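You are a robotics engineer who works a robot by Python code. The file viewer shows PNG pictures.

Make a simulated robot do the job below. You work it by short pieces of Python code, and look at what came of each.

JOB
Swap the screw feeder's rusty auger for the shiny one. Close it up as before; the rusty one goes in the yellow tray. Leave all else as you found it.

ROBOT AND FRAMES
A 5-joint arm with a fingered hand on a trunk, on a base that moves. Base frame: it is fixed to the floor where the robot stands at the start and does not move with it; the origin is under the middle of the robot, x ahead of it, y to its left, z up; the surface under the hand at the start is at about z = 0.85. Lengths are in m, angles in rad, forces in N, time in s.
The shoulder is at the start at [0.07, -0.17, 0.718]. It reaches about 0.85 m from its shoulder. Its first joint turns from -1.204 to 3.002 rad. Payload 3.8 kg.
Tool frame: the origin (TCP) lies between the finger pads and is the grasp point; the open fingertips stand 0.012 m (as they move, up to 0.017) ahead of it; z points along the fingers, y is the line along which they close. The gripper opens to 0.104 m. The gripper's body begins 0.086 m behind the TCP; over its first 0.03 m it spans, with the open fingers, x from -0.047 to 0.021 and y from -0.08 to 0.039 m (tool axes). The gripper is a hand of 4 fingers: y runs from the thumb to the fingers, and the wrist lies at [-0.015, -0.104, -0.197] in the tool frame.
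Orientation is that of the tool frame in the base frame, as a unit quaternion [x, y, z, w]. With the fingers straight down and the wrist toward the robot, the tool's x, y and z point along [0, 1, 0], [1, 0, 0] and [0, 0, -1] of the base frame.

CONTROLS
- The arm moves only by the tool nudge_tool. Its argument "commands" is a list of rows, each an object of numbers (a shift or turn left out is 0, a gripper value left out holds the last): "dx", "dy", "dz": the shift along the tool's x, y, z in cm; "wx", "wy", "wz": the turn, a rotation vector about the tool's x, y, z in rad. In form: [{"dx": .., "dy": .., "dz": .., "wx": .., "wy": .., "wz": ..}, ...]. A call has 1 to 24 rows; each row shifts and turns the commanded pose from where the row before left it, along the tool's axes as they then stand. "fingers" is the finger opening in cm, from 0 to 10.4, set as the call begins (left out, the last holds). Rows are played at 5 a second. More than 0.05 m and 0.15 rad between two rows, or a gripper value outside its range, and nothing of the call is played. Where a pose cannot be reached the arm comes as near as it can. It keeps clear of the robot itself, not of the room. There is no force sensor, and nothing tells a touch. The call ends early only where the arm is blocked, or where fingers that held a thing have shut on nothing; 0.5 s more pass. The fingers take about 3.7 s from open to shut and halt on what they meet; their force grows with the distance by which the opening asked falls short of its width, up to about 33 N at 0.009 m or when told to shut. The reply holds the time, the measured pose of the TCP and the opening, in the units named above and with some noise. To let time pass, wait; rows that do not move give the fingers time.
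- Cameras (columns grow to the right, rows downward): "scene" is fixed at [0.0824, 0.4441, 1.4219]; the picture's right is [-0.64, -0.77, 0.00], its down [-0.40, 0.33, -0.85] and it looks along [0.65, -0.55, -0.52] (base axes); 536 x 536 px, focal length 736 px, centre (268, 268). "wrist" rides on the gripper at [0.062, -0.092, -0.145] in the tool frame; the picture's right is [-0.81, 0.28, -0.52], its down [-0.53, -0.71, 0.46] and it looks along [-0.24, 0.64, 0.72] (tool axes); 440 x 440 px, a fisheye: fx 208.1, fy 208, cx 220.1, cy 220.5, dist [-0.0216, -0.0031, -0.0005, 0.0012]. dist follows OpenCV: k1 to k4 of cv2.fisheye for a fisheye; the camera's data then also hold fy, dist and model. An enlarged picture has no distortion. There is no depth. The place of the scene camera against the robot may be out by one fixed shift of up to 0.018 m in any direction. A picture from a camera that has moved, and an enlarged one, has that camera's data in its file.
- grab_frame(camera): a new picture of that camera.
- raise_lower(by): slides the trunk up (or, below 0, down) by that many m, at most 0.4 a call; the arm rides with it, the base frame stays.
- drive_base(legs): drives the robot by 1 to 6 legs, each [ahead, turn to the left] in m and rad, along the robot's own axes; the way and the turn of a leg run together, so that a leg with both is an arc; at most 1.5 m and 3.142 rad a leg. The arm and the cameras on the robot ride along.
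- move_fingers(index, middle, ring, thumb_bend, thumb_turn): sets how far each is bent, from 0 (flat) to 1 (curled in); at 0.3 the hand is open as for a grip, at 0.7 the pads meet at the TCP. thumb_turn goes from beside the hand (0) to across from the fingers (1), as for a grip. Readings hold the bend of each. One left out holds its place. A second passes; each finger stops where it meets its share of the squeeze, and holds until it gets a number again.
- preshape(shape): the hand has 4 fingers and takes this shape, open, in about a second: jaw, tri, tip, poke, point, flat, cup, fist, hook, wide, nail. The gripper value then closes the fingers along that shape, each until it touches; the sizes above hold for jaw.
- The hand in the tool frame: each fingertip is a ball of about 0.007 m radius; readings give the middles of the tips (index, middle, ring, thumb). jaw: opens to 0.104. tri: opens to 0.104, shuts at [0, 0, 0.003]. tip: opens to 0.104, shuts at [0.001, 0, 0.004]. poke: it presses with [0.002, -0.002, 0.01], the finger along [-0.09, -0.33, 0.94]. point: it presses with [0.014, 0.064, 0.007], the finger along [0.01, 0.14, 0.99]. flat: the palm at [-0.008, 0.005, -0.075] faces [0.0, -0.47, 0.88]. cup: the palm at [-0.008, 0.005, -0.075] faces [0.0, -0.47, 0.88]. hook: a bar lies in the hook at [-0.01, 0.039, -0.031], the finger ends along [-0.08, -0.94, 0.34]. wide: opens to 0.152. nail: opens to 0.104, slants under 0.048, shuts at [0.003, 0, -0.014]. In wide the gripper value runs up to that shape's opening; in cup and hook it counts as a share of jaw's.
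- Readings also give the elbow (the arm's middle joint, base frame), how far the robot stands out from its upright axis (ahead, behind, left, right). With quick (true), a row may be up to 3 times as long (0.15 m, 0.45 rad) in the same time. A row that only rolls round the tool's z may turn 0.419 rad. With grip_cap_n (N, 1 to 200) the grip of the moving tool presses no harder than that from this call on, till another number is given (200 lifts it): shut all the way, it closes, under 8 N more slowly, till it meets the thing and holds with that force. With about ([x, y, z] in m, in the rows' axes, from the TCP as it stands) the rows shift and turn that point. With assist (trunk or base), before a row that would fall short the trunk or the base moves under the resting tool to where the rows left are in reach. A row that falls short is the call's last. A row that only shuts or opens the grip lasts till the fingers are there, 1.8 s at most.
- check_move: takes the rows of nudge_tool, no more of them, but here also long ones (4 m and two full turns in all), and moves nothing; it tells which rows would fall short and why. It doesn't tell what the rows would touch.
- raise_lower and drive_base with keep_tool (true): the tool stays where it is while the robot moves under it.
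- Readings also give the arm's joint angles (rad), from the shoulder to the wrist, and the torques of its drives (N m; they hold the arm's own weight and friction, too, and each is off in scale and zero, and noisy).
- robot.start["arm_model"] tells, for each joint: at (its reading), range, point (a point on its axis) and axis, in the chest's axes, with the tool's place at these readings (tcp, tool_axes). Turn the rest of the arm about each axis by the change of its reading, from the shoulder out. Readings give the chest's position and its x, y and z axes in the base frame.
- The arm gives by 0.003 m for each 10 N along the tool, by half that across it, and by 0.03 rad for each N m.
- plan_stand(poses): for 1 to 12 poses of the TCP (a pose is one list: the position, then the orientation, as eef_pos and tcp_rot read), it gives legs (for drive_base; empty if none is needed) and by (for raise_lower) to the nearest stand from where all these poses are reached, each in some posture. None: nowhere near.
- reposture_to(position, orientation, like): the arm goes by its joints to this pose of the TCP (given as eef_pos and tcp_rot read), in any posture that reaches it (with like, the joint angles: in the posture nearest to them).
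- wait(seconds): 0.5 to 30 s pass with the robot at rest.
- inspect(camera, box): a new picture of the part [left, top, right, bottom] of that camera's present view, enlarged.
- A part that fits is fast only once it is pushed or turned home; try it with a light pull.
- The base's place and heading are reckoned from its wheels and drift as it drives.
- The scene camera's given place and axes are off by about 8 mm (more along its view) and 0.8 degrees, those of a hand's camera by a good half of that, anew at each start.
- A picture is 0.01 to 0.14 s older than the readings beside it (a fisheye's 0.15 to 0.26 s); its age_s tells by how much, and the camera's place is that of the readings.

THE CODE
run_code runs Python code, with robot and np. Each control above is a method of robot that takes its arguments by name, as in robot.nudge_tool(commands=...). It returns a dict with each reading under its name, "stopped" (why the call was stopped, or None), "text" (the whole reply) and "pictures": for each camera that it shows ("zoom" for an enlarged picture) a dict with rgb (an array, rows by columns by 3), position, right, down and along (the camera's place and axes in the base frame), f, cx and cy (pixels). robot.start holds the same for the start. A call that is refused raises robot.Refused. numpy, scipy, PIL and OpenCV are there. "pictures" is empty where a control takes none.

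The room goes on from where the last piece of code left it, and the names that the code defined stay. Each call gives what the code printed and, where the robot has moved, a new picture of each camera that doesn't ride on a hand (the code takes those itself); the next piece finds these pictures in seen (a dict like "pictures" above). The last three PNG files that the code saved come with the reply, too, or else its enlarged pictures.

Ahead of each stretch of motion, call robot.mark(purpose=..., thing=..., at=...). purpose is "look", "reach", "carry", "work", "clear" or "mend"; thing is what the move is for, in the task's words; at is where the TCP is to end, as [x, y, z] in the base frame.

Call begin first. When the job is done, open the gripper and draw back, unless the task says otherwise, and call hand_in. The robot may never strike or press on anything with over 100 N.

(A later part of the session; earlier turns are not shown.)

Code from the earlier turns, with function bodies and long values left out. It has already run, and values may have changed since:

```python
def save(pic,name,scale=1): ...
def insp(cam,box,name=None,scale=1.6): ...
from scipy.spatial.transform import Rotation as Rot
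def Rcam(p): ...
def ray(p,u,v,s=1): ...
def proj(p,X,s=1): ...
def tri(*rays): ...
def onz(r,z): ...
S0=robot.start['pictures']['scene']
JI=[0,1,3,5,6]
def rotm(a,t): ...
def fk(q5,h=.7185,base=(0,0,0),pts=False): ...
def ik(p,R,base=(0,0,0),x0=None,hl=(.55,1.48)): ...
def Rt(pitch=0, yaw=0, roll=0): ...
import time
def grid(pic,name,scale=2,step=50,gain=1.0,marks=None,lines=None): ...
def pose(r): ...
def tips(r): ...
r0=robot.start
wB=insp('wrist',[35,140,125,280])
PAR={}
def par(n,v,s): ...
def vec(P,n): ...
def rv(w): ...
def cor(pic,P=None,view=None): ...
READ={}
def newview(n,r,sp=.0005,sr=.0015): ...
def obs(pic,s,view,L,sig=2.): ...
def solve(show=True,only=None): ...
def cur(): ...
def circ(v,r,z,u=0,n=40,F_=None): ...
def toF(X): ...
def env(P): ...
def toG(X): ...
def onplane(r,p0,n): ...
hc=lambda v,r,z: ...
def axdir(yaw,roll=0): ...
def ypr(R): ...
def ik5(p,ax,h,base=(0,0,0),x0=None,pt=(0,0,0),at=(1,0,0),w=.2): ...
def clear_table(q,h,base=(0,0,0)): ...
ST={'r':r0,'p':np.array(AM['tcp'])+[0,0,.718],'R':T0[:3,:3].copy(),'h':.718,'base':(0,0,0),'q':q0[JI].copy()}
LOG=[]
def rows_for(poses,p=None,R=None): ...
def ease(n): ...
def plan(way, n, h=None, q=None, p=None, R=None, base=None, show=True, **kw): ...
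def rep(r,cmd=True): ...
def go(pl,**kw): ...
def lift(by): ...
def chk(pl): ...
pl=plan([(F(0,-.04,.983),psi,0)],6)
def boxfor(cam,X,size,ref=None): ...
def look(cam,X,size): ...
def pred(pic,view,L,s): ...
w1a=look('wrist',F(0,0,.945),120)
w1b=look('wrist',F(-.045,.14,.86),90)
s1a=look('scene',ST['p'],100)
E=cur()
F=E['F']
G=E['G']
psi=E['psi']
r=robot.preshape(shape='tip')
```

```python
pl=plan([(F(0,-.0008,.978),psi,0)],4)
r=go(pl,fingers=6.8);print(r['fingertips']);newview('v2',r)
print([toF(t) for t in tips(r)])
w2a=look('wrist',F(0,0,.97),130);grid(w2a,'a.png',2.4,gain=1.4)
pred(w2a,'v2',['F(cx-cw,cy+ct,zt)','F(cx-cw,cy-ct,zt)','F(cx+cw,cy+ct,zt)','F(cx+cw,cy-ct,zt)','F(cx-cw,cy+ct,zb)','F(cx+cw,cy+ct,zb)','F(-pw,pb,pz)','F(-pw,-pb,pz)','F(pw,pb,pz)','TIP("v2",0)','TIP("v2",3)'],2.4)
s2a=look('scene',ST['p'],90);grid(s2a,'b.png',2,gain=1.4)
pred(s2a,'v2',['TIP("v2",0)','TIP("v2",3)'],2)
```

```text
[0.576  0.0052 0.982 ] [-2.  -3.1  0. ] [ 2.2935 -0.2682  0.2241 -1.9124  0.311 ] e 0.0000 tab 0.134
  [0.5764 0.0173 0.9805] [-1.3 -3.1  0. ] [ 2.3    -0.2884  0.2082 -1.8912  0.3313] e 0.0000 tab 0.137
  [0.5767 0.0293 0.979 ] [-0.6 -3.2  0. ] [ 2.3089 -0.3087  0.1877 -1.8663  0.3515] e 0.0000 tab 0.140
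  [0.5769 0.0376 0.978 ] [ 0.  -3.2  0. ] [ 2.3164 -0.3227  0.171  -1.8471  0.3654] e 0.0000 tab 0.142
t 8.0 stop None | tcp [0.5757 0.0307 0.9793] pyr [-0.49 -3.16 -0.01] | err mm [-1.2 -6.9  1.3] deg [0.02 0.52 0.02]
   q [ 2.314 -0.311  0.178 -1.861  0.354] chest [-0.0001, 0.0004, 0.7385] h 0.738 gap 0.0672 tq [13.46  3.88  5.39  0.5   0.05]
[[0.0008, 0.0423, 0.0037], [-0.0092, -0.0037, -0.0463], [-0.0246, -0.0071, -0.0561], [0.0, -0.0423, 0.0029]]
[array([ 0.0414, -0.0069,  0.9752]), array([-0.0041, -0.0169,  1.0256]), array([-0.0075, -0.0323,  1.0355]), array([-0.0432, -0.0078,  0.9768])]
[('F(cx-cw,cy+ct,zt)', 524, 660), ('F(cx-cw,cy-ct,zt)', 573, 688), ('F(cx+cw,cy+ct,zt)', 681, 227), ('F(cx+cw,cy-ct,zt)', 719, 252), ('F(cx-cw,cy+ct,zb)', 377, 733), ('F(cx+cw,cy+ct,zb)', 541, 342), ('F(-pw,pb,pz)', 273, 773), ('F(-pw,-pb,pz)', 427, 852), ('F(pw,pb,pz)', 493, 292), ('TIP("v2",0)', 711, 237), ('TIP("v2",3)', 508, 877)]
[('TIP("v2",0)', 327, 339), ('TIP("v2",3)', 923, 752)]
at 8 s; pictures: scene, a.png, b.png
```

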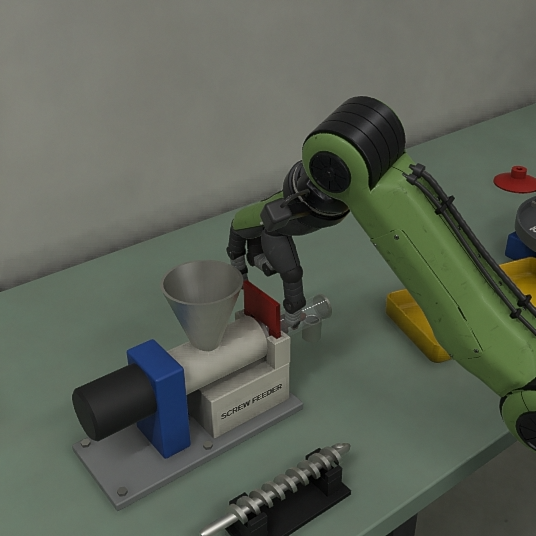

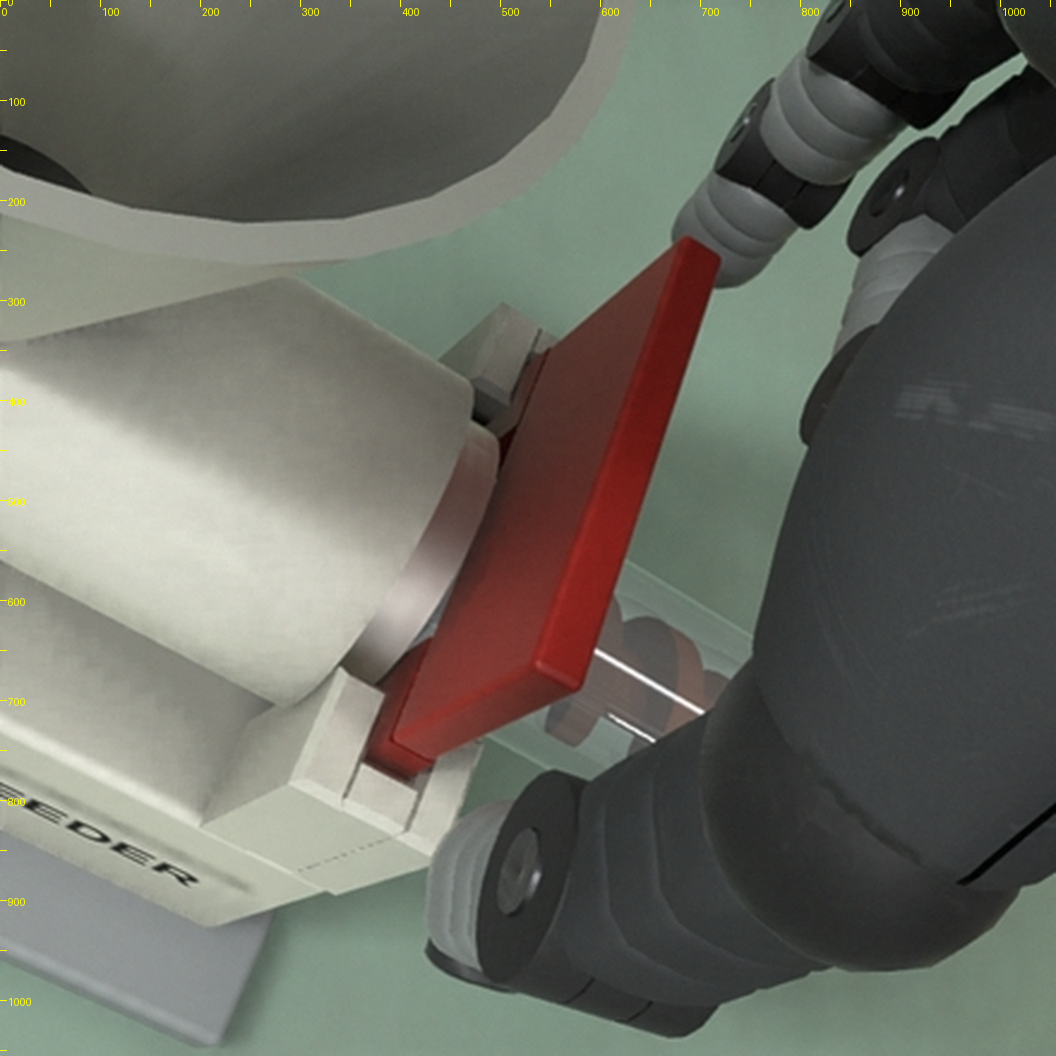

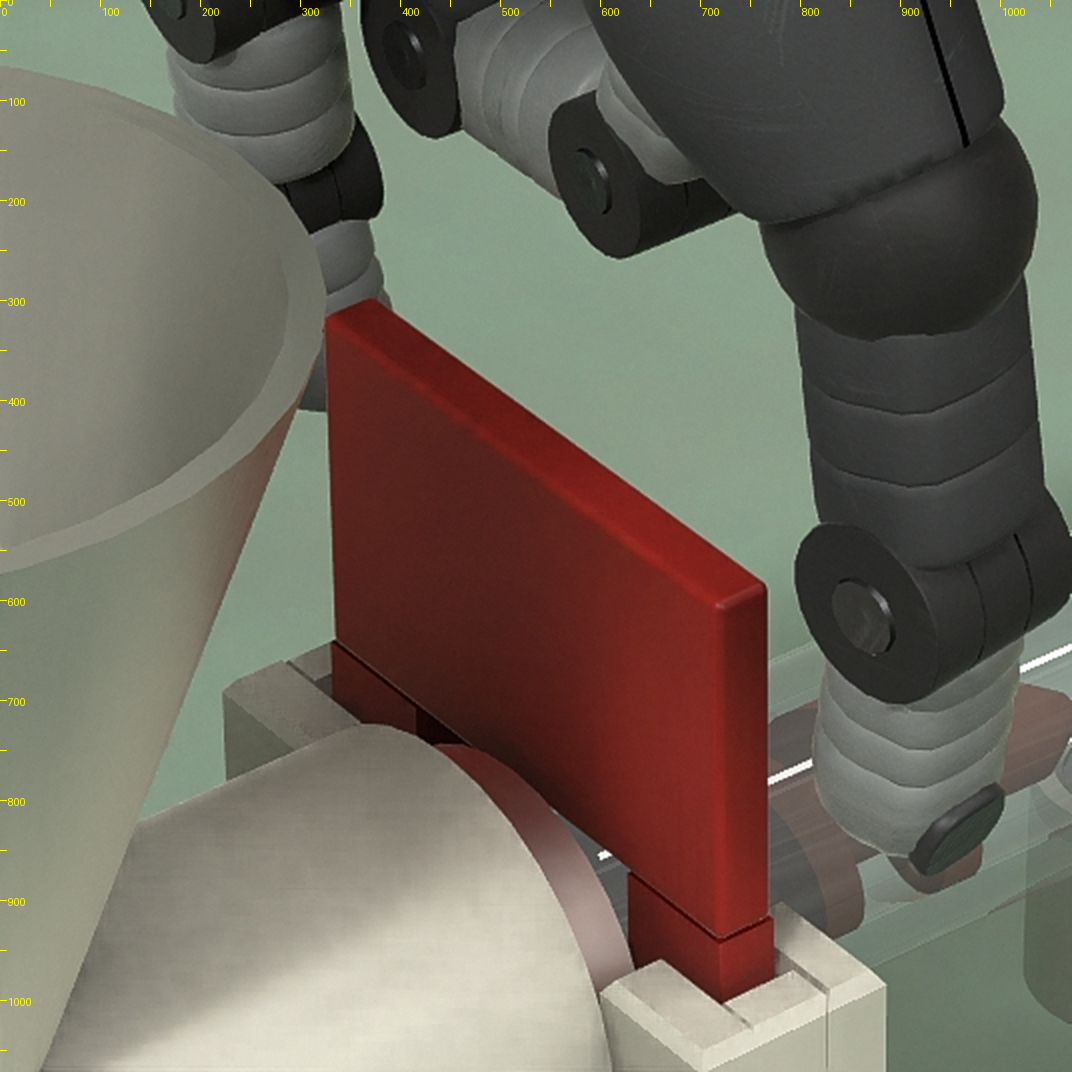

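```python
print(r['text'])
for r_ in LOG:
    q=np.array(r_['joint angles'])[JI];T=fk(q,r_['chest position'][2]-.0005);p,R=pose(r_)
    print(((T[:3,3]-p)*1e3).round(1),np.degrees(Rot.from_matrix(T[:3,:3]@R.T).as_rotvec()).round(2))
for dx in [0,.3,.7,1.5,3]:
    print(dx,robot.check_move(commands=[{'dx':dx}])['text'])
for v in [0.005,.01,.02,.03,.04]:
    pl=plan([(F(0,v,.978-v*.4),psi,0)],2,show=False);print(v,pl['q'],pl['e']);chk(pl)
grid(insp('scene',[150,130,370,350]),'a.png',2,gain=1.4)
```

```text
time_s: 8.0
eef_pos: [0.5757, 0.0307, 0.9793]
tcp_rot: [0.726, 0.687, -0.003, -0.003]
finger_gap: 0.0672
shape: tip
bend: [0.43, 0.93, 0.95, 0.45, 0.99]
fingertips: [[0.0008, 0.0423, 0.0037], [-0.0092, -0.0037, -0.0463], [-0.0246, -0.0071, -0.0561], [0.0, -0.0423, 0.0029]]
joint angles: [2.314, -0.311, 0.0, 0.178, 0.0, -1.861, 0.354]
joint torques: [13.46, 3.88, 0.87, 5.39, -0.07, 0.5, 0.05]
elbow: [0.2879, -0.0648, 0.9796]
out of reach, approached as far as the arm can: row 4 (row 4: the arm would meet the robot's body; short by 0.007 m and 0.0 rad)
joints allow a turn about the tool's z of: [0.0, 0.0]
trunk travel left (down, up): [-0.19, 0.75]
robot x, y, heading: [-0.0032, 0.0016, 0.006]
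stands out: [0.635, 0.272, 0.309, 0.309]
chest position: [-0.0001, 0.0004, 0.7385]
chest axes: [[1.0, -0.0001, 0.0], [0.0001, 1.0, -0.0004], [0.0, 0.0004, 1.0]]
[ 0.2 -0.2  0.9] [ 0.08 -0.15 -0.  ]
[ 0.5 -0.1 -1. ] [ 0.09 -0.04  0.01]
[-0.4  0.5 -1.2] [0.05 0.12 0.1 ]
[-0.5 -0.2 -1. ] [ 0.05 -0.06 -0.13]
[ 0.7 -0.3 -0.3] [-0.04  0.01 -0.07]
0 every row is in reach
fingertips at the last pose, as now bent (base frame): [[0.618, 0.028, 0.974], [0.572, 0.022, 1.026], [0.569, 0.006, 1.035], [0.533, 0.033, 0.976]]
0.3 every row is in reach
fingertips at the last pose, as now bent (base frame): [[0.618, 0.031, 0.974], [0.572, 0.025, 1.026], [0.569, 0.009, 1.035], [0.534, 0.036, 0.976]]
0.7 would fall short: row 1 (row 1: the arm would meet the robot's body; short by 0.007 m and 0.0 rad; no clear posture reaches the last pose from here; with assist the robot looks for a place from which the rows are in reach)
fingertips at the last pose, as now bent (base frame): [[0.619, 0.035, 0.974], [0.573, 0.029, 1.026], [0.569, 0.013, 1.035], [0.534, 0.04, 0.976]]
1.5 would fall short: row 1 (row 1: the arm would meet the robot's body; short by 0.015 m and 0.0 rad; no clear posture reaches the last pose from here; with assist the robot looks for a place from which the rows are in reach)
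fingertips at the last pose, as now bent (base frame): [[0.619, 0.043, 0.974], [0.573, 0.037, 1.026], [0.569, 0.021, 1.035], [0.534, 0.048, 0.976]]
3 would fall short: row 1 (row 1: the arm would meet the robot's body; short by 0.03 m and 0.0 rad; no clear posture reaches the last pose from here; with assist the robot looks for a place from which the rows are in reach)
fingertips at the last pose, as now bent (base frame): [[0.62, 0.058, 0.974], [0.574, 0.051, 1.026], [0.57, 0.036, 1.035], [0.535, 0.063, 0.976]]
0.005 [ 2.3173 -0.3325  0.164  -1.8376  0.3751] 1.7684016755613177e-09
would fall short: row 2 (row 2: the arm would meet the robot's body; short by 0.003 m and 0.0 rad; no clear posture reaches the last pose from here; with assist the robot looks for a place from which the rows are in reach)
fingertips at the last pose, as now bent (base frame): [[0.619, 0.034, 0.972], [0.572, 0.027, 1.024], [0.569, 0.012, 1.033], [0.534, 0.038, 0.974]]
0.01 [ 2.3173 -0.3409  0.1585 -1.83    0.3835] 2.215677544626391e-12
would fall short: row 1, 2 (row 1: the arm would meet the robot's body; short by 0.006 m and 0.0 rad; no clear posture reaches the last pose from here; with assist the robot looks for a place from which the rows are in reach)
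fingertips at the last pose, as now bent (base frame): [[0.619, 0.039, 0.971], [0.573, 0.032, 1.022], [0.569, 0.017, 1.031], [0.534, 0.043, 0.972]]
0.02 [ 2.3187 -0.358   0.1451 -1.8126  0.4004] 1.7668958317227418e-09
would fall short: row 1, 2 (row 1: the arm would meet the robot's body; short by 0.011 m and 0.0 rad; no clear posture reaches the last pose from here; with assist the robot looks for a place from which the rows are in reach)
fingertips at the last pose, as now bent (base frame): [[0.619, 0.049, 0.967], [0.573, 0.042, 1.018], [0.569, 0.027, 1.027], [0.535, 0.053, 0.968]]
0.03 [ 2.3219 -0.3751  0.1283 -1.7924  0.4174] 6.466672144867776e-12
would fall short: row 1, 2 (row 1: the arm would meet the robot's body; short by 0.016 m and 0.0 rad; no clear posture reaches the last pose from here; with assist the robot looks for a place from which the rows are in reach)
fingertips at the last pose, as now bent (base frame): [[0.62, 0.059, 0.963], [0.573, 0.052, 1.014], [0.569, 0.037, 1.023], [0.535, 0.063, 0.963]]
0.04 [ 2.3216 -0.3914  0.1184 -1.7759  0.4339] 0.00039287533892111757
would fall short: row 1, 2 (row 1: the arm would meet the robot's body; short by 0.022 m and 0.017 rad; no clear posture reaches the last pose from here; with assist the robot looks for a place from which the rows are in reach)
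fingertips at the last pose, as now bent (base frame): [[0.621, 0.068, 0.959], [0.573, 0.062, 1.01], [0.569, 0.046, 1.018], [0.536, 0.073, 0.959]]
at 8 s; pictures: scene, a.png
```

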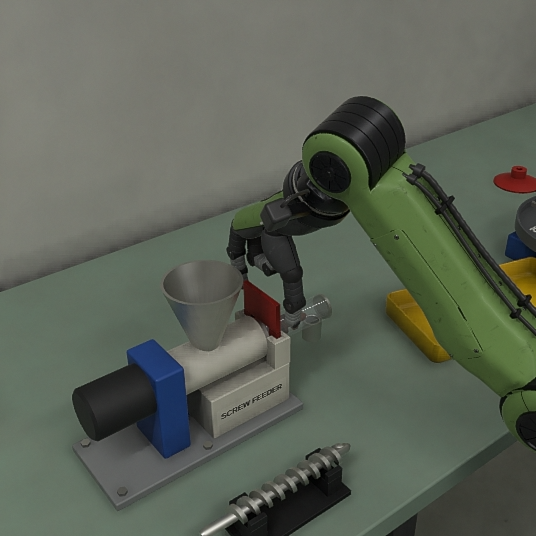

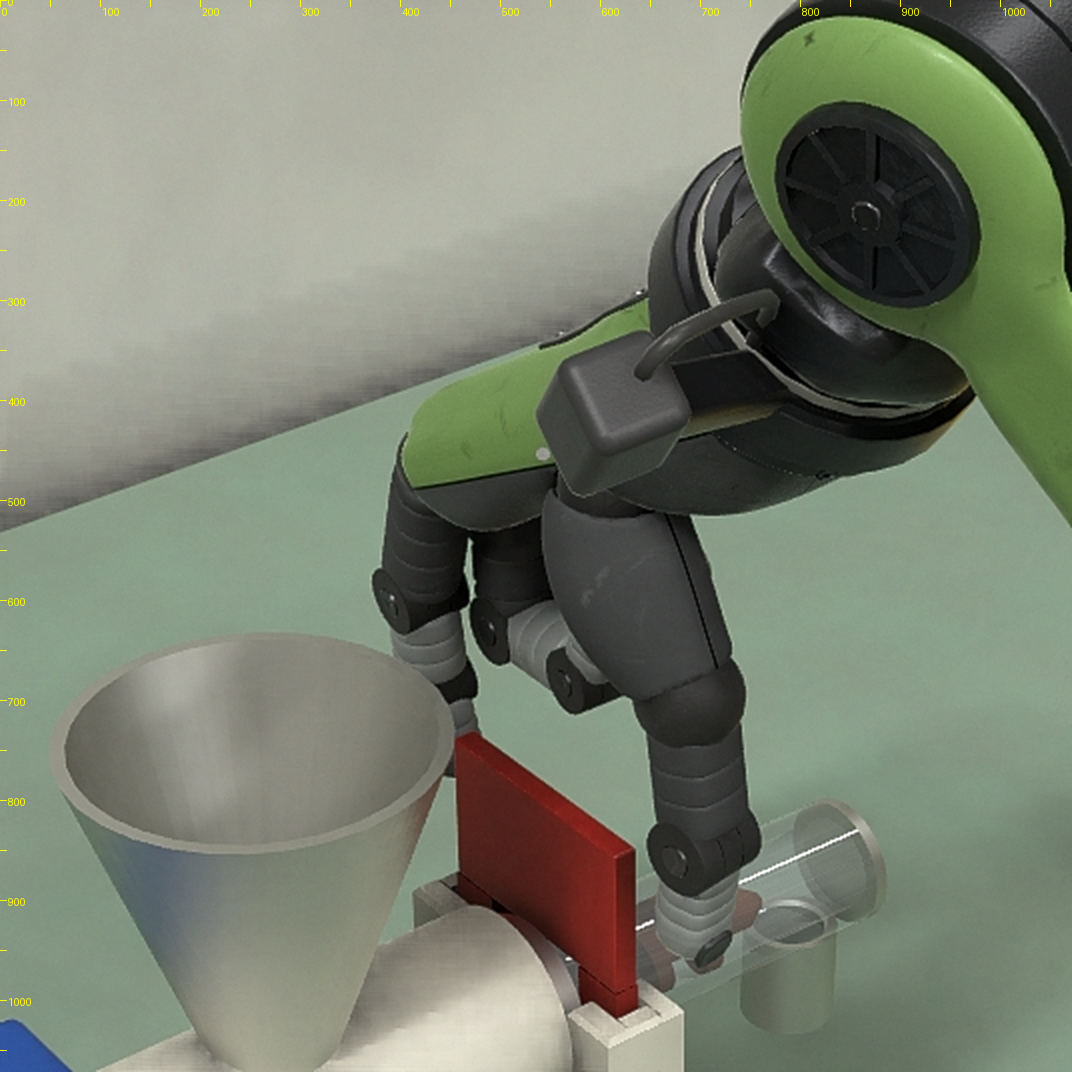

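```python
obs(w2a,2.4,'v2',[('F(cx-cw,cy+ct,zt)',534,663),('F(cx-cw,cy-ct,zt)',581,691),('F(cx+cw,cy+ct,zt)',686,234),('F(cx+cw,cy-ct,zt)',724,259),('F(cx-cw,cy+ct,zb)',390,735),('F(cx+cw,cy+ct,zb)',549,348),('F(-pw,pb,pz)',288,778),('F(pw,pb,pz)',502,301),('F(-pw,pb,bz)',199,825),('F(-pw,-pb,bz)',336,895),('F(-pi,pb,pz)',338,665),('F(-lw,lf,lt)',214,1049)],2.5)
obs(w2a,2.4,'v2',[('TIP("v2",0)',720,240),('TIP("v2",3)',503,890)],6)
obs(s2a,2,'v2',[('TIP("v2",0)',318,339),('TIP("v2",3)',908,765)],5)
VST={};ST['st']=None;STODO={}
def curP(): return {k:v[0] for k,v in PAR.items()}
def stT(P,st):
    if st is None: return np.eye(3),np.zeros(3)
    c=np.r_[STODO[st][:2],0];Rz=rotm([0,0,1],P[st+'t']);return Rz,c-Rz@c+[P[st+'x'],P[st+'y'],0]
def newview(n,r,sp=.0005,sr=.002):
    READ[n]=r;VST[n]=ST['st']
    for i in range(3): par(f'{n}p{i}',0,sp);par(f'{n}r{i}',0,sr)
def cor(pic,P=None,view=None):
    if P is None: P=curP()
    q=dict(pic);R=Rcam(pic);sc=np.linalg.norm(np.array(pic['position'])-S0['position'])<.1
    if sc: R=Rcam(S0);pos=np.array(S0['position'])+R@vec(P,'sp');R=R@rv(vec(P,'sr'))
    else:
        pos=np.array(pic['position'])+R@vec(P,'wp');R=R@rv(vec(P,'wr'))
        if view: pos=pos+vec(P,view+'p');R=rv(vec(P,view+'r'))@R
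        A,b=stT(P,VST.get(view) if view else ST['st']);pos=A@pos+b;R=A@R
    q['position']=pos;q['right'],q['down'],q['along']=R.T;return q
def wpose(view,P=None):
    P=P or curP();p,R=pose(READ[view]);A,b=stT(P,VST.get(view));return A@(p+vec(P,view+'p'))+b,A@R
_env2=env
def env(P):
    E=_env2(P)
    E['TOOL']=lambda r,x:(lambda p,R:p+R@np.array(x))(*wpose(r,P))
    E['TIP']=lambda r,i:E['TOOL'](r,np.array(READ[r]['fingertips'][i])+vec(P,'th' if i==3 else 'ft'))
    return E
def rebase():
    global E,F,G,psi
    E=cur();F=E['F'];G=E['G'];psi=E['psi']
    if ST['st']:
        o=STODO[ST['st']];s=ST['st'];ST['base']=(o[0]+E[s+'x'],o[1]+E[s+'y'],o[2]+E[s+'t'])
    T=fk(ST['q'],ST['h'],ST['base']);ST['p'],ST['R']=T[:3,3],T[:3,:3]
def rep(r,cmd=True):
    ST['r']=r;LOG.append(r);p,R=pose(r);A,b=stT(curP(),ST['st']);p=A@p+b;R=A@R;q=np.array(r['joint angles'])[JI]
    print('t',r['time_s'],'stop',r['stopped'],'| tcp',p,'F',toF(p),'pyr',np.degrees(ypr(R)).round(2),'| err mm',((p-ST['p'])*1e3).round(1),'deg',np.degrees(Rot.from_matrix(R@ST['R'].T).as_rotvec()).round(2))
    print('   q',q,'chest',r['chest position'],'h',round(ST['h'],4),'gap',r['finger_gap'],'tq',np.array(r['joint torques']))
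    for l in r['text'].split('\n'):
        if l.split(':')[0] not in r0 and not l.startswith('joints allow'): print('   !!',l)
def drive(legs,st,sp=.003,sr=.004):
    r=robot.drive_base(legs=[[float(a),float(b)] for a,b in legs]);c=r['chest position'];ax=r['chest axes'][0]
    STODO[st]=np.array([c[0],c[1],np.arctan2(ax[1],ax[0])]);P=curP();A,b=stT(P,ST['st']);cc=np.r_[c[:2],0];d=A@cc+b-cc
    par(st+'x',d[0],sp);par(st+'y',d[1],sp);par(st+'t',P[ST['st']+'t'] if ST['st'] else 0,sr);ST['st']=st;rebase();rep(r);print('   odo',STODO[st],r['robot x, y, heading']);return r
def go(pl,force=False,**kw):
    rows=rows_for(pl['poses']);t=robot.check_move(commands=rows)['text']
    if not force and (not t.startswith('every row') or pl['e']>.0015): raise RuntimeError(f"not played e={pl['e']}: "+t)
    r=robot.nudge_tool(commands=rows,**kw);ST['p'],ST['R']=pl['poses'][-1];ST['q']=pl['q'];rep(r);return r
solve()
p_,R_=pose(r);ST['q'],e=ik5(p_,R_[:,0],ST['h'],x0=ST['q']);rebase();print(ST['q'],ST['p'],e)
r=drive([(0,.016)],'b1')
```

```text
fx=0.5771±0.0012; fy=0.0376±0.0011; psi=-0.0567±0.0038; cx=0.0001±0.0001; cy=-0.0002±0.0001; cw=0.0288±0.0002; ct=0.0029±0.0001; ci=0.0157±0.0002; zb=0.9522±0.0011; zt=0.9878±0.0011; pw=0.0360±0.0002; pb=0.0102±0.0001; pi=0.0216±0.0002; pz=0.9462±0.0011; bz=0.9131±0.0011; lw=0.0499±0.0003; lf=-0.0187±0.0003; lb=0.2102±0.0011; lt=0.8606±0.0013; tz=0.8512±0.0013; kb=0.0901±0.0007; bu=0.0402±0.0003; bv1=0.1011±0.0006; bv2=0.1989±0.0011; bt=0.8644±0.0013; sp0=-0.0032±0.0030; sr0=-0.0111±0.0020; wp0=0.0000±0.0010; wr0=0.0006±0.0025; ft0=-0.0001±0.0009; th0=0.0007±0.0010; sp1=0.0021±0.0018; sr1=0.0063±0.0035; wp1=0.0032±0.0010; wr1=-0.0018±0.0025; ft1=0.0005±0.0009; th1=-0.0011±0.0011; sp2=0.0059±0.0044; sr2=0.0146±0.0023; wp2=0.0112±0.0016; wr2=-0.0011±0.0030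; ft2=-0.0001±0.0008; th2=-0.0003±0.0010; gx=0.4370±0.0016; gy=0.1267±0.0014; gpsi=-0.0568±0.0039; gw=0.0249±0.0002; gl=0.0597±0.0004; gt=0.8567±0.0013; gs=0.8756±0.0012; gc=0.8844±0.0012; gsw=0.0168±0.0001; gsi=0.0117±0.0001; gv0=0.0362±0.0002; gv1=0.0538±0.0003
  res v0 F(-pw,-pb,lt) [1.0216 6.7366]
  res v0 F(-pw,kb,lt) [2.7278 7.1874]
  res v0 F(-lw,lf,lt) [-4.4728 -8.3439]
  res v0 TIP("v0",0) [11.6726  3.4684]
  res v1 TIP("v1",1) [ -0.3491 -11.4689]
rms 0.6676136405843238
[ 2.3084 -0.3111  0.1918 -1.87    0.3537] [0.5757 0.0307 0.9793] 3.0099475882785495e-11
t 9.2 stop None | tcp [0.5767 0.0399 0.9785] F [-0.0006  0.0022  0.9785] pyr [-0.49 -2.27 -0.01] | err mm [ 1.7 -0.1 -0.8] deg [ 0.   -0.07 -0.02]
   q [ 2.314 -0.311  0.176 -1.859  0.354] chest [-0.0001, 0.0001, 0.7385] h 0.738 gap 0.0686 tq [13.52  3.21  0.73  5.4  -0.07  0.51  0.06]
   odo [-0.0001  0.0001  0.016 ] [0.0027, 0.0035, 0.015]
at 9 s; pictures: scene
```

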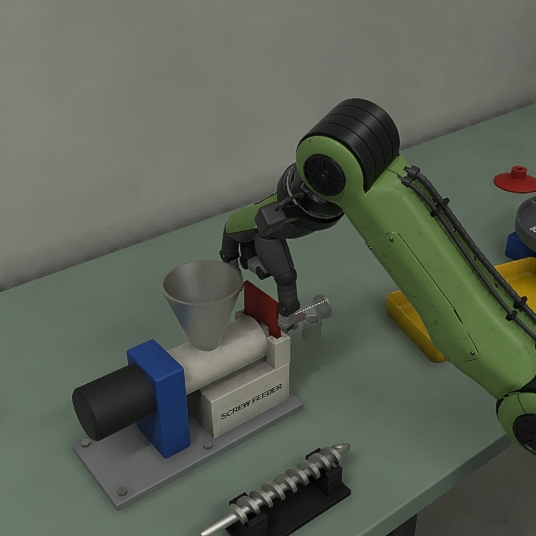

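```python
newview('v3',r);print(r['fingertips'])
w3a=look('wrist',F(0,0,.97),130);grid(w3a,'a.png',2.4,gain=1.4)
CL=['F(cx-cw,cy+ct,zt)','F(cx-cw,cy-ct,zt)','F(cx+cw,cy+ct,zt)','F(cx+cw,cy-ct,zt)','F(cx-cw,cy+ct,zb)','F(cx+cw,cy+ct,zb)','F(-pw,pb,pz)','F(-pw,-pb,pz)','F(pw,pb,pz)','F(-pw,pb,bz)','F(-pw,-pb,bz)','F(-pi,pb,pz)']
pred(w3a,'v3',CL+['TIP("v3",0)','TIP("v3",3)'],2.4)
s3a=look('scene',ST['p'],90);grid(s3a,'b.png',2,gain=1.4)
pred(s3a,'v3',['TIP("v3",0)','TIP("v3",3)'],2)
print([robot.grab_frame(camera='wrist')['pictures']['wrist']['position'] for i in range(5)])
print(robot.check_move(commands=[{'dx':0}])['text'],tips(r))
```

```text
[[0.0008, 0.0423, 0.0037], [-0.0092, -0.0037, -0.0463], [-0.0246, -0.0071, -0.0561], [0.0, -0.0423, 0.0029]]
[('F(cx-cw,cy+ct,zt)', 520, 662), ('F(cx-cw,cy-ct,zt)', 567, 690), ('F(cx+cw,cy+ct,zt)', 665, 234), ('F(cx+cw,cy-ct,zt)', 702, 259), ('F(cx-cw,cy+ct,zb)', 367, 728), ('F(cx+cw,cy+ct,zb)', 522, 341), ('F(-pw,pb,pz)', 266, 767), ('F(-pw,-pb,pz)', 414, 846), ('F(pw,pb,pz)', 474, 292), ('F(-pw,pb,bz)', 172, 808), ('F(-pw,-pb,bz)', 305, 876), ('F(-pi,pb,pz)', 316, 652), ('TIP("v3",0)', 628, 200), ('TIP("v3",3)', 416, 834)]
[('TIP("v3",0)', 243, 371), ('TIP("v3",3)', 845, 790)]
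[array([0.4886, 0.1054, 1.1252]), array([0.4886, 0.1054, 1.1252]), array([0.4886, 0.1054, 1.1252]), array([0.4886, 0.1054, 1.1252]), array([0.4886, 0.1054, 1.1252])]
every row is in reach
fingertips at the last pose, as now bent (base frame): [[0.618, 0.038, 0.975], [0.572, 0.031, 1.026], [0.569, 0.015, 1.035], [0.534, 0.041, 0.976]] [[0.619  0.039  0.9744]
 [0.573  0.0308 1.0248]
 [0.5691 0.0156 1.0347]
 [0.5344 0.0416 0.976 ]]
at 9 s; pictures: scene, a.png, b.png
```

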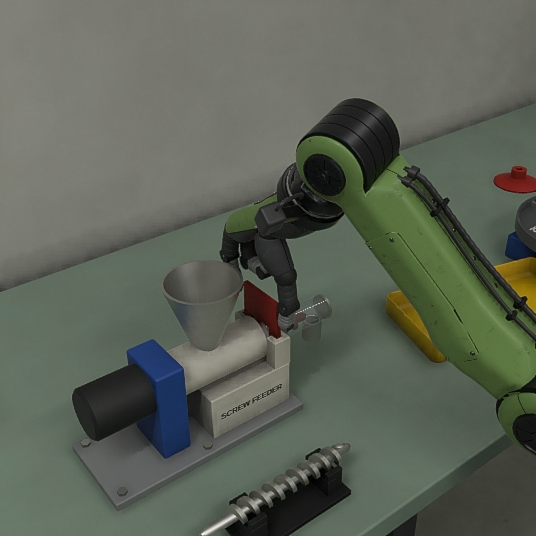

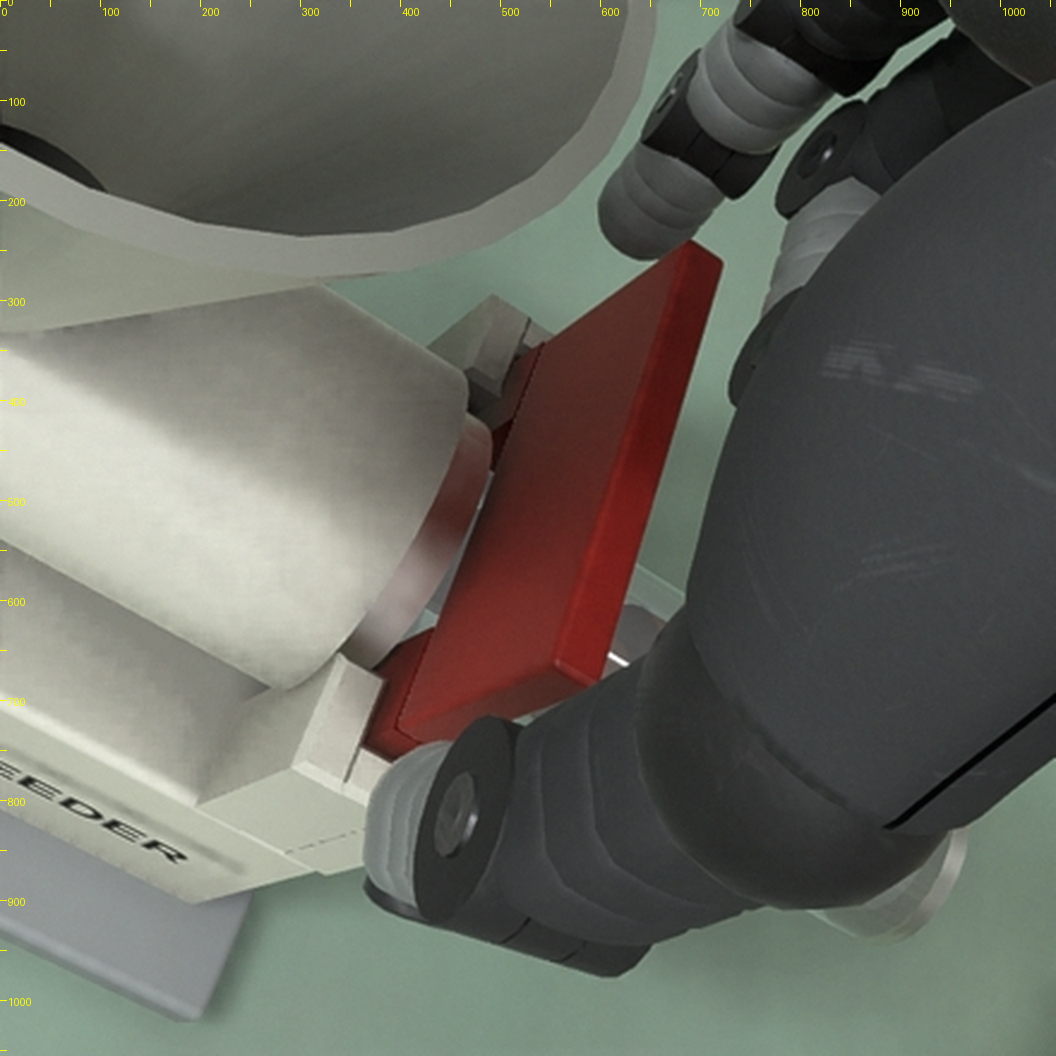

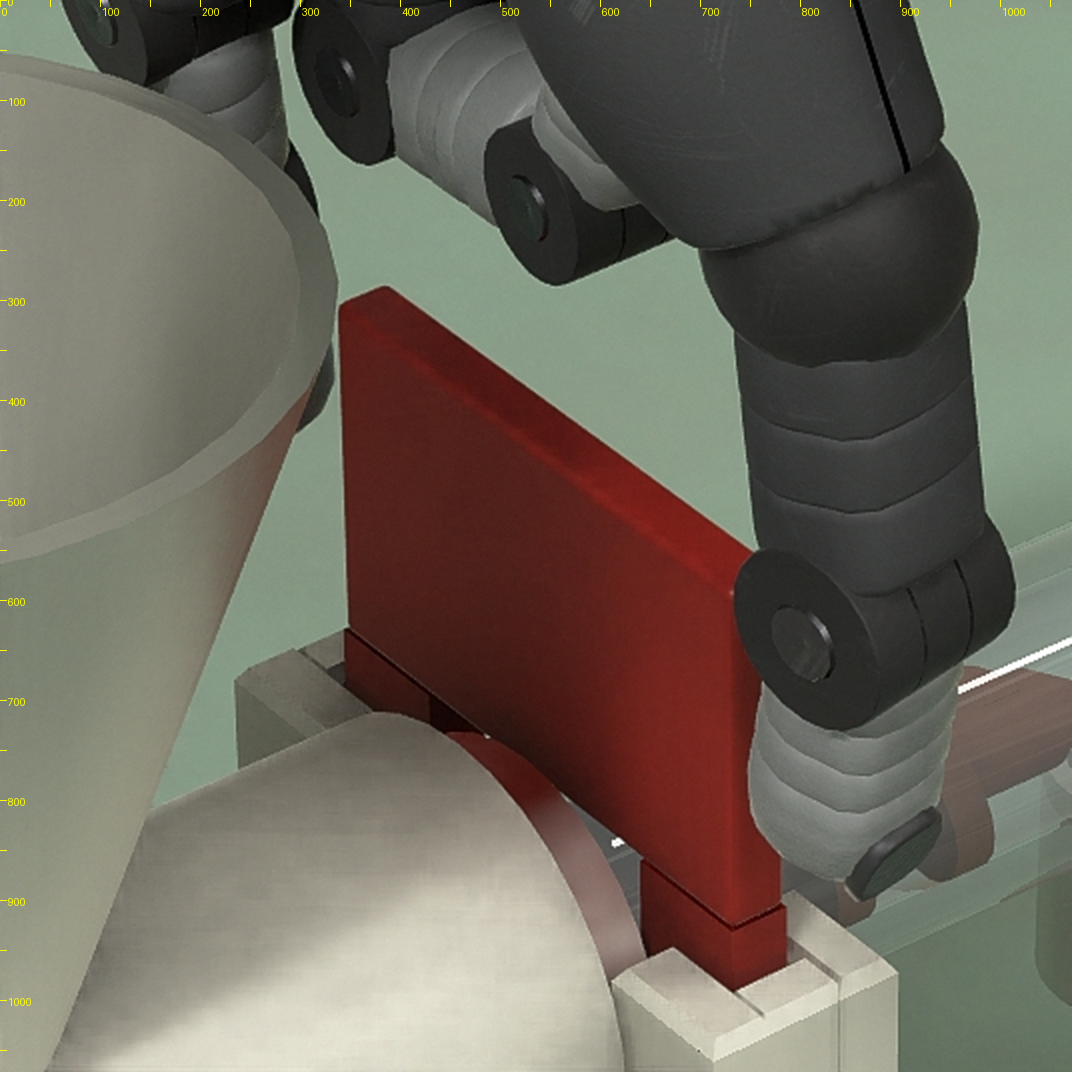

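```python
MP=[];MR=[]
for pic,v in [(wB,'v0'),(w1a,'v1'),(w2a,'v2'),(w3a,'v3')]:
    p,R=pose(READ[v]);MP.append(R.T@(pic['position']-p));MR.append(R.T@Rcam(pic));print(MP[-1],np.degrees(Rot.from_matrix(MR[0].T@MR[-1]).as_rotvec()))
MP=np.array([.062,-.092,-.145]);MR=Rot.from_matrix(np.array(MR)).mean().as_matrix()
def wpose(view,P=None):
    P=P or curP();p,R=RP[view];A,b=stT(P,VST.get(view));return A@(p+vec(P,view+'p'))+b,A@rv(vec(P,view+'r'))@R
RP={k:pose(v) for k,v in READ.items()}
def newview(n,r=None,sp=.0006,sr=.002):
    r=r or ST['r'];READ[n]=r;RP[n]=pose(r);VST[n]=ST['st'];ST['view']=n
    for i in range(3): par(f'{n}p{i}',0,sp);par(f'{n}r{i}',0,sr)
ST['view']='v3'
def cor(pic,P=None,view=None):
    if P is None: P=curP()
    q=dict(pic);sc=np.linalg.norm(np.array(pic['position'])-S0['position'])<.1
    if sc: R=Rcam(S0);pos=np.array(S0['position'])+R@vec(P,'sp');R=R@rv(vec(P,'sr'))
    else:
        p,Rt_=wpose(view or ST['view'],P);R=Rt_@MR;pos=p+Rt_@MP+R@vec(P,'wp');R=R@rv(vec(P,'wr'))
    q['position']=pos;q['right'],q['down'],q['along']=R.T;return q
obs(w3a,2.4,'v3',[('F(cx-cw,cy+ct,zt)',555,663),('F(cx+cw,cy+ct,zt)',688,237),('F(cx+cw,cy-ct,zt)',725,262),('F(cx-cw,cy+ct,zb)',396,726),('F(cx+cw,cy+ct,zb)',542,343),('F(-pw,pb,pz)',292,766),('F(pw,pb,pz)',492,294),('F(-pw,pb,bz)',194,804),('F(-pw,-pb,bz)',328,875),('F(-pi,pb,pz)',338,653)],2.5)
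obs(w3a,2.4,'v3',[('TIP("v3",0)',646,212),('TIP("v3",3)',440,832)],6)
obs(s3a,2,'v3',[('TIP("v3",3)',844,788)],5)
t=time.time();solve();print(time.time()-t);rebase()
print([toF(E['TIP']('v3',i)) for i in (0,3)],toF(wpose('v3')[0]),toF(ST['p']))
```

```text
[ 0.0639 -0.0919 -0.1458] [-0. -0.  0.]
[ 0.0635 -0.0922 -0.145 ] [-0.18   -0.0185 -0.0929]
[ 0.0635 -0.0917 -0.1444] [-0.1624  0.0786 -0.1357]
[ 0.0619 -0.0919 -0.1459] [-0.0978  0.0222 -0.06  ]
fx=0.5771±0.0012; fy=0.0377±0.0011; psi=-0.0557±0.0037; cx=0.0001±0.0001; cy=-0.0002±0.0001; cw=0.0289±0.0002; ct=0.0029±0.0001; ci=0.0158±0.0002; zb=0.9520±0.0010; zt=0.9877±0.0010; pw=0.0361±0.0002; pb=0.0103±0.0001; pi=0.0216±0.0002; pz=0.9459±0.0010; bz=0.9126±0.0011; lw=0.0501±0.0003; lf=-0.0188±0.0003; lb=0.2111±0.0011; lt=0.8600±0.0012; tz=0.8506±0.0012; kb=0.0904±0.0007; bu=0.0403±0.0003; bv1=0.1014±0.0006; bv2=0.1998±0.0010; bt=0.8637±0.0012; sp0=-0.0027±0.0029; sr0=-0.0109±0.0020; wp0=-0.0012±0.0009; wr0=-0.0000±0.0024; ft0=-0.0002±0.0008; th0=0.0005±0.0010; sp1=0.0022±0.0018; sr1=0.0055±0.0034; wp1=0.0021±0.0010; wr1=-0.0020±0.0023; ft1=0.0007±0.0009; th1=-0.0011±0.0011; sp2=0.0027±0.0043; sr2=0.0140±0.0022; wp2=0.0102±0.0016; wr2=-0.0017±0.0028; ft2=-0.0000±0.0008; th2=-0.0005±0.0010; gx=0.4363±0.0015; gy=0.1270±0.0014; gpsi=-0.0557±0.0038; gw=0.0250±0.0002; gl=0.0599±0.0003; gt=0.8561±0.0012; gs=0.8750±0.0012; gc=0.8839±0.0012; gsw=0.0169±0.0001; gsi=0.0117±0.0001; gv0=0.0364±0.0002; gv1=0.0541±0.0003; b1x=-0.0010±0.0007; b1y=0.0011±0.0016; b1t=0.0003±0.0026
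  res v0 F(-pw,-pb,lt) [0.94  6.552]
  res v0 F(-pw,kb,lt) [2.6845 6.962 ]
  res v0 F(-lw,lf,lt) [-5.4281 -8.2918]
  res v3 F(cx-cw,cy+ct,zt) [-5.121  -0.3321]
rms 0.6619128067489166
6.264215707778931
[array([0.0412, 0.0047, 0.9747]), array([-0.0452,  0.0032,  0.9767])] [-0.0017  0.0034  0.9787] [-0.0033  0.0034  0.9793]
at 9 s; pictures: none, as the robot has not moved
```

```python
ST['q']=np.array([2.314,-.311,.177,-1.86,.354]);rebase();print(toF(ST['p']))
pl=plan([(F(0,-.0006,.9785),psi+.006,0)],2)
r=go(pl)
def hold(n=1): return dict(poses=[(ST['p'],ST['R'])]*n,q=ST['q'],e=0)
def wp(r=None):
    p,R=pose(r or ST['r']);A,b=stT(curP(),ST['st']);return A@p+b,A@R
if abs(toF(wp()[0])[1]+.0006)<.0013:
    r=go(hold(),fingers=0,grip_cap_n=14);print(r['fingertips'],r['bend'])
newview('v4')
w4a=look('wrist',F(0,0,.97),130);grid(w4a,'a.png',2.4,gain=1.4)
pred(w4a,'v4',CL+['TIP("v4",0)','TIP("v4",3)'],2.4)
s4a=look('scene',ST['p'],90);grid(s4a,'b.png',2,gain=1.4)
```

```text
[-0.0025  0.0032  0.9788]
  [0.576  0.0391 0.9786] [-0.4 -2.6 -0. ] [ 2.3236 -0.3081  0.1543 -1.8464  0.3549] e 0.0000 tab 0.144
  [0.5771 0.0371 0.9785] [-0.4 -2.8  0. ] [ 2.334  -0.3053  0.13   -1.8316  0.3558] e 0.0000 tab 0.147
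t 10.0 stop None | tcp [0.5776 0.0356 0.9786] F [ 0.0006 -0.0021  0.9786] pyr [-0.32 -2.74 -0.01] | err mm [ 0.5 -1.5  0.1] deg [-0.01 -0.04  0.1 ]
   q [ 2.33  -0.305  0.138 -1.836  0.354] chest [0.0, 0.0001, 0.7385] h 0.738 gap 0.0685 tq [13.42  3.95  1.1   6.29 -0.08  0.48 -0.01]
[('F(cx-cw,cy+ct,zt)', 518, 658), ('F(cx-cw,cy-ct,zt)', 565, 685), ('F(cx+cw,cy+ct,zt)', 665, 224), ('F(cx+cw,cy-ct,zt)', 702, 249), ('F(cx-cw,cy+ct,zb)', 366, 725), ('F(cx+cw,cy+ct,zb)', 522, 335), ('F(-pw,pb,pz)', 263, 765), ('F(-pw,-pb,pz)', 415, 844), ('F(pw,pb,pz)', 473, 285), ('F(-pw,pb,bz)', 171, 807), ('F(-pw,-pb,bz)', 306, 875), ('F(-pi,pb,pz)', 314, 649), ('TIP("v4",0)', 659, 203), ('TIP("v4",3)', 455, 836)]
at 10 s; pictures: scene, a.png, b.png
```

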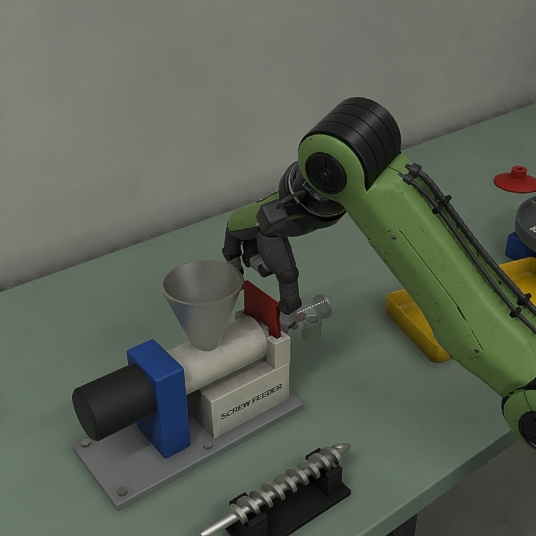

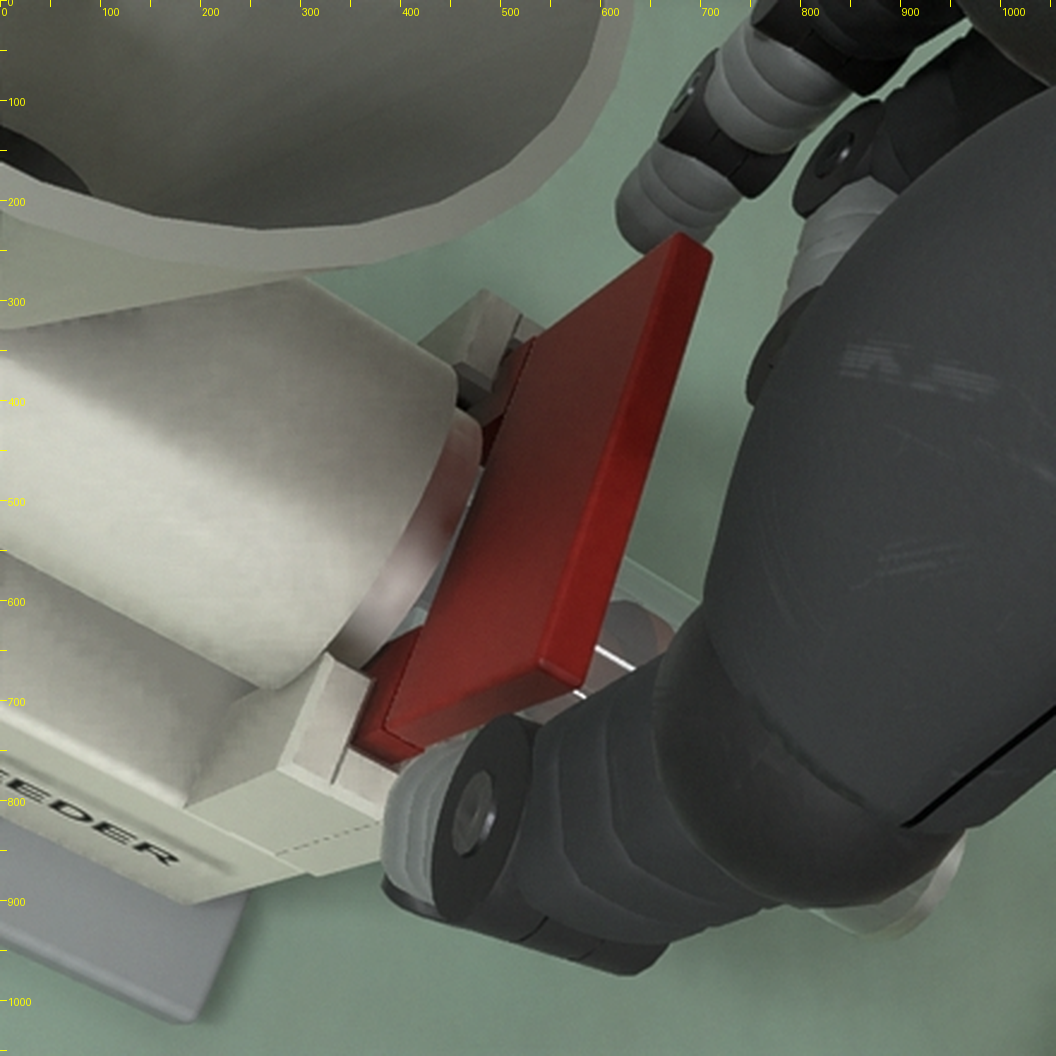

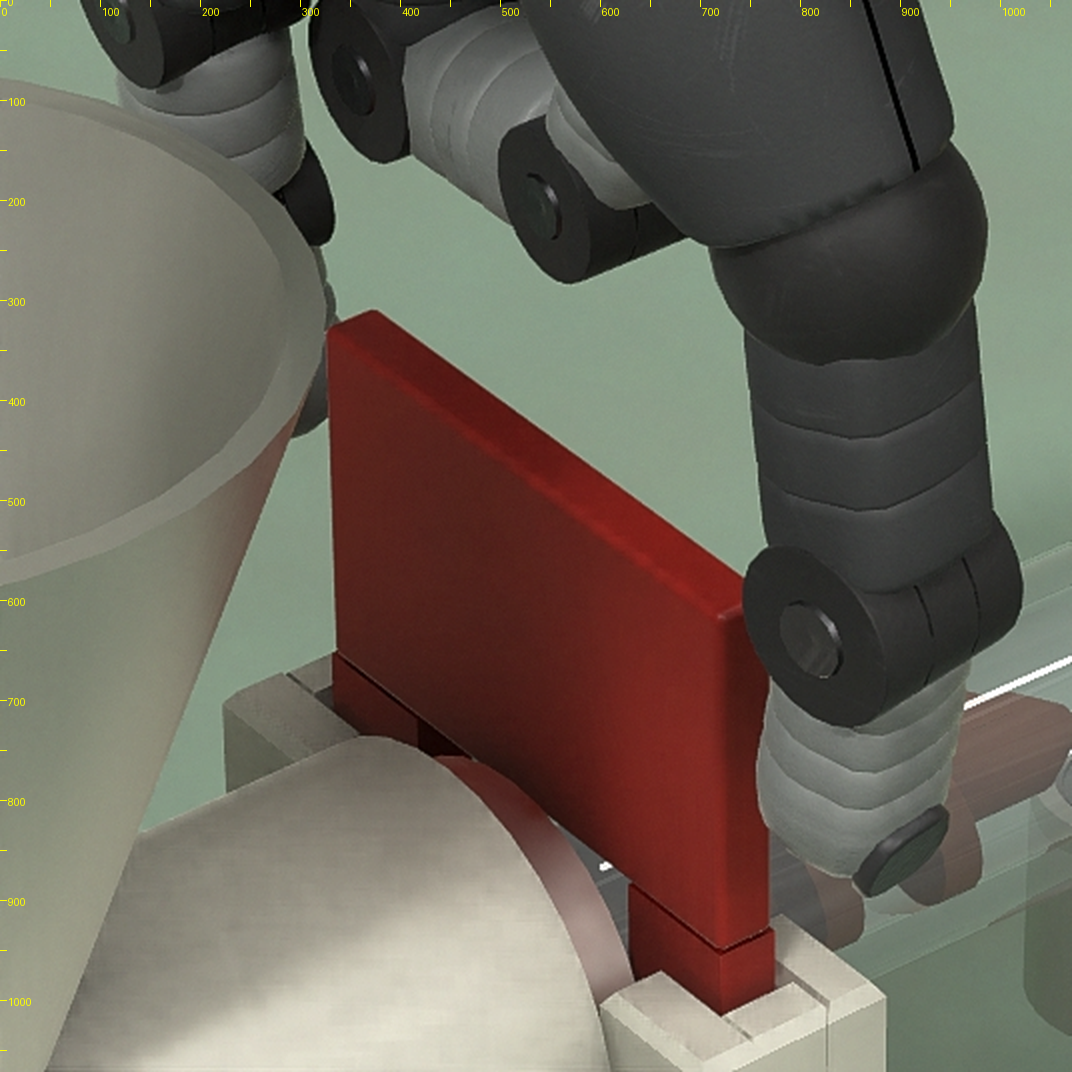

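```python
obs(w4a,2.4,'v4',[('F(cx-cw,cy+ct,zt)',539,659),('F(cx-cw,cy-ct,zt)',585,687),('F(cx+cw,cy+ct,zt)',679,230),('F(cx+cw,cy-ct,zt)',716,255),('F(cx-cw,cy+ct,zb)',383,724),('F(cx+cw,cy+ct,zb)',534,337),('F(-pw,pb,pz)',278,765),('F(pw,pb,pz)',484,288),('F(-pw,pb,bz)',184,806),('F(-pw,-pb,bz)',318,876),('F(-pi,pb,pz)',326,652)],2.5)
r=go(hold(),fingers=0,grip_cap_n=14);print(r['fingertips'],r['bend'])
newview('v5')
w5a=look('wrist',F(0,0,.97),130);grid(w5a,'a.png',2.4,gain=1.4)
s5a=look('scene',ST['p'],90);grid(s5a,'b.png',2,gain=1.4)
```

```text
t 11.5 stop None | tcp [0.5776 0.0357 0.9785] F [ 0.0006 -0.002   0.9785] pyr [-0.32 -2.74 -0.01] | err mm [ 0.5 -1.4  0. ] deg [-0.01 -0.04  0.1 ]
   q [ 2.33  -0.305  0.138 -1.836  0.354] chest [-0.0001, 0.0002, 0.7385] h 0.738 gap 0.0514 tq [13.81  3.74  0.81  5.83 -0.08  0.46  0.02]
[[-0.0005, 0.0306, 0.0045], [-0.009, -0.0029, -0.0536], [-0.0248, -0.0073, -0.0608], [-0.0005, -0.0359, 0.0034]] [0.51, 0.97, 0.99, 0.49, 1.0]
at 12 s; pictures: scene, a.png, b.png
```

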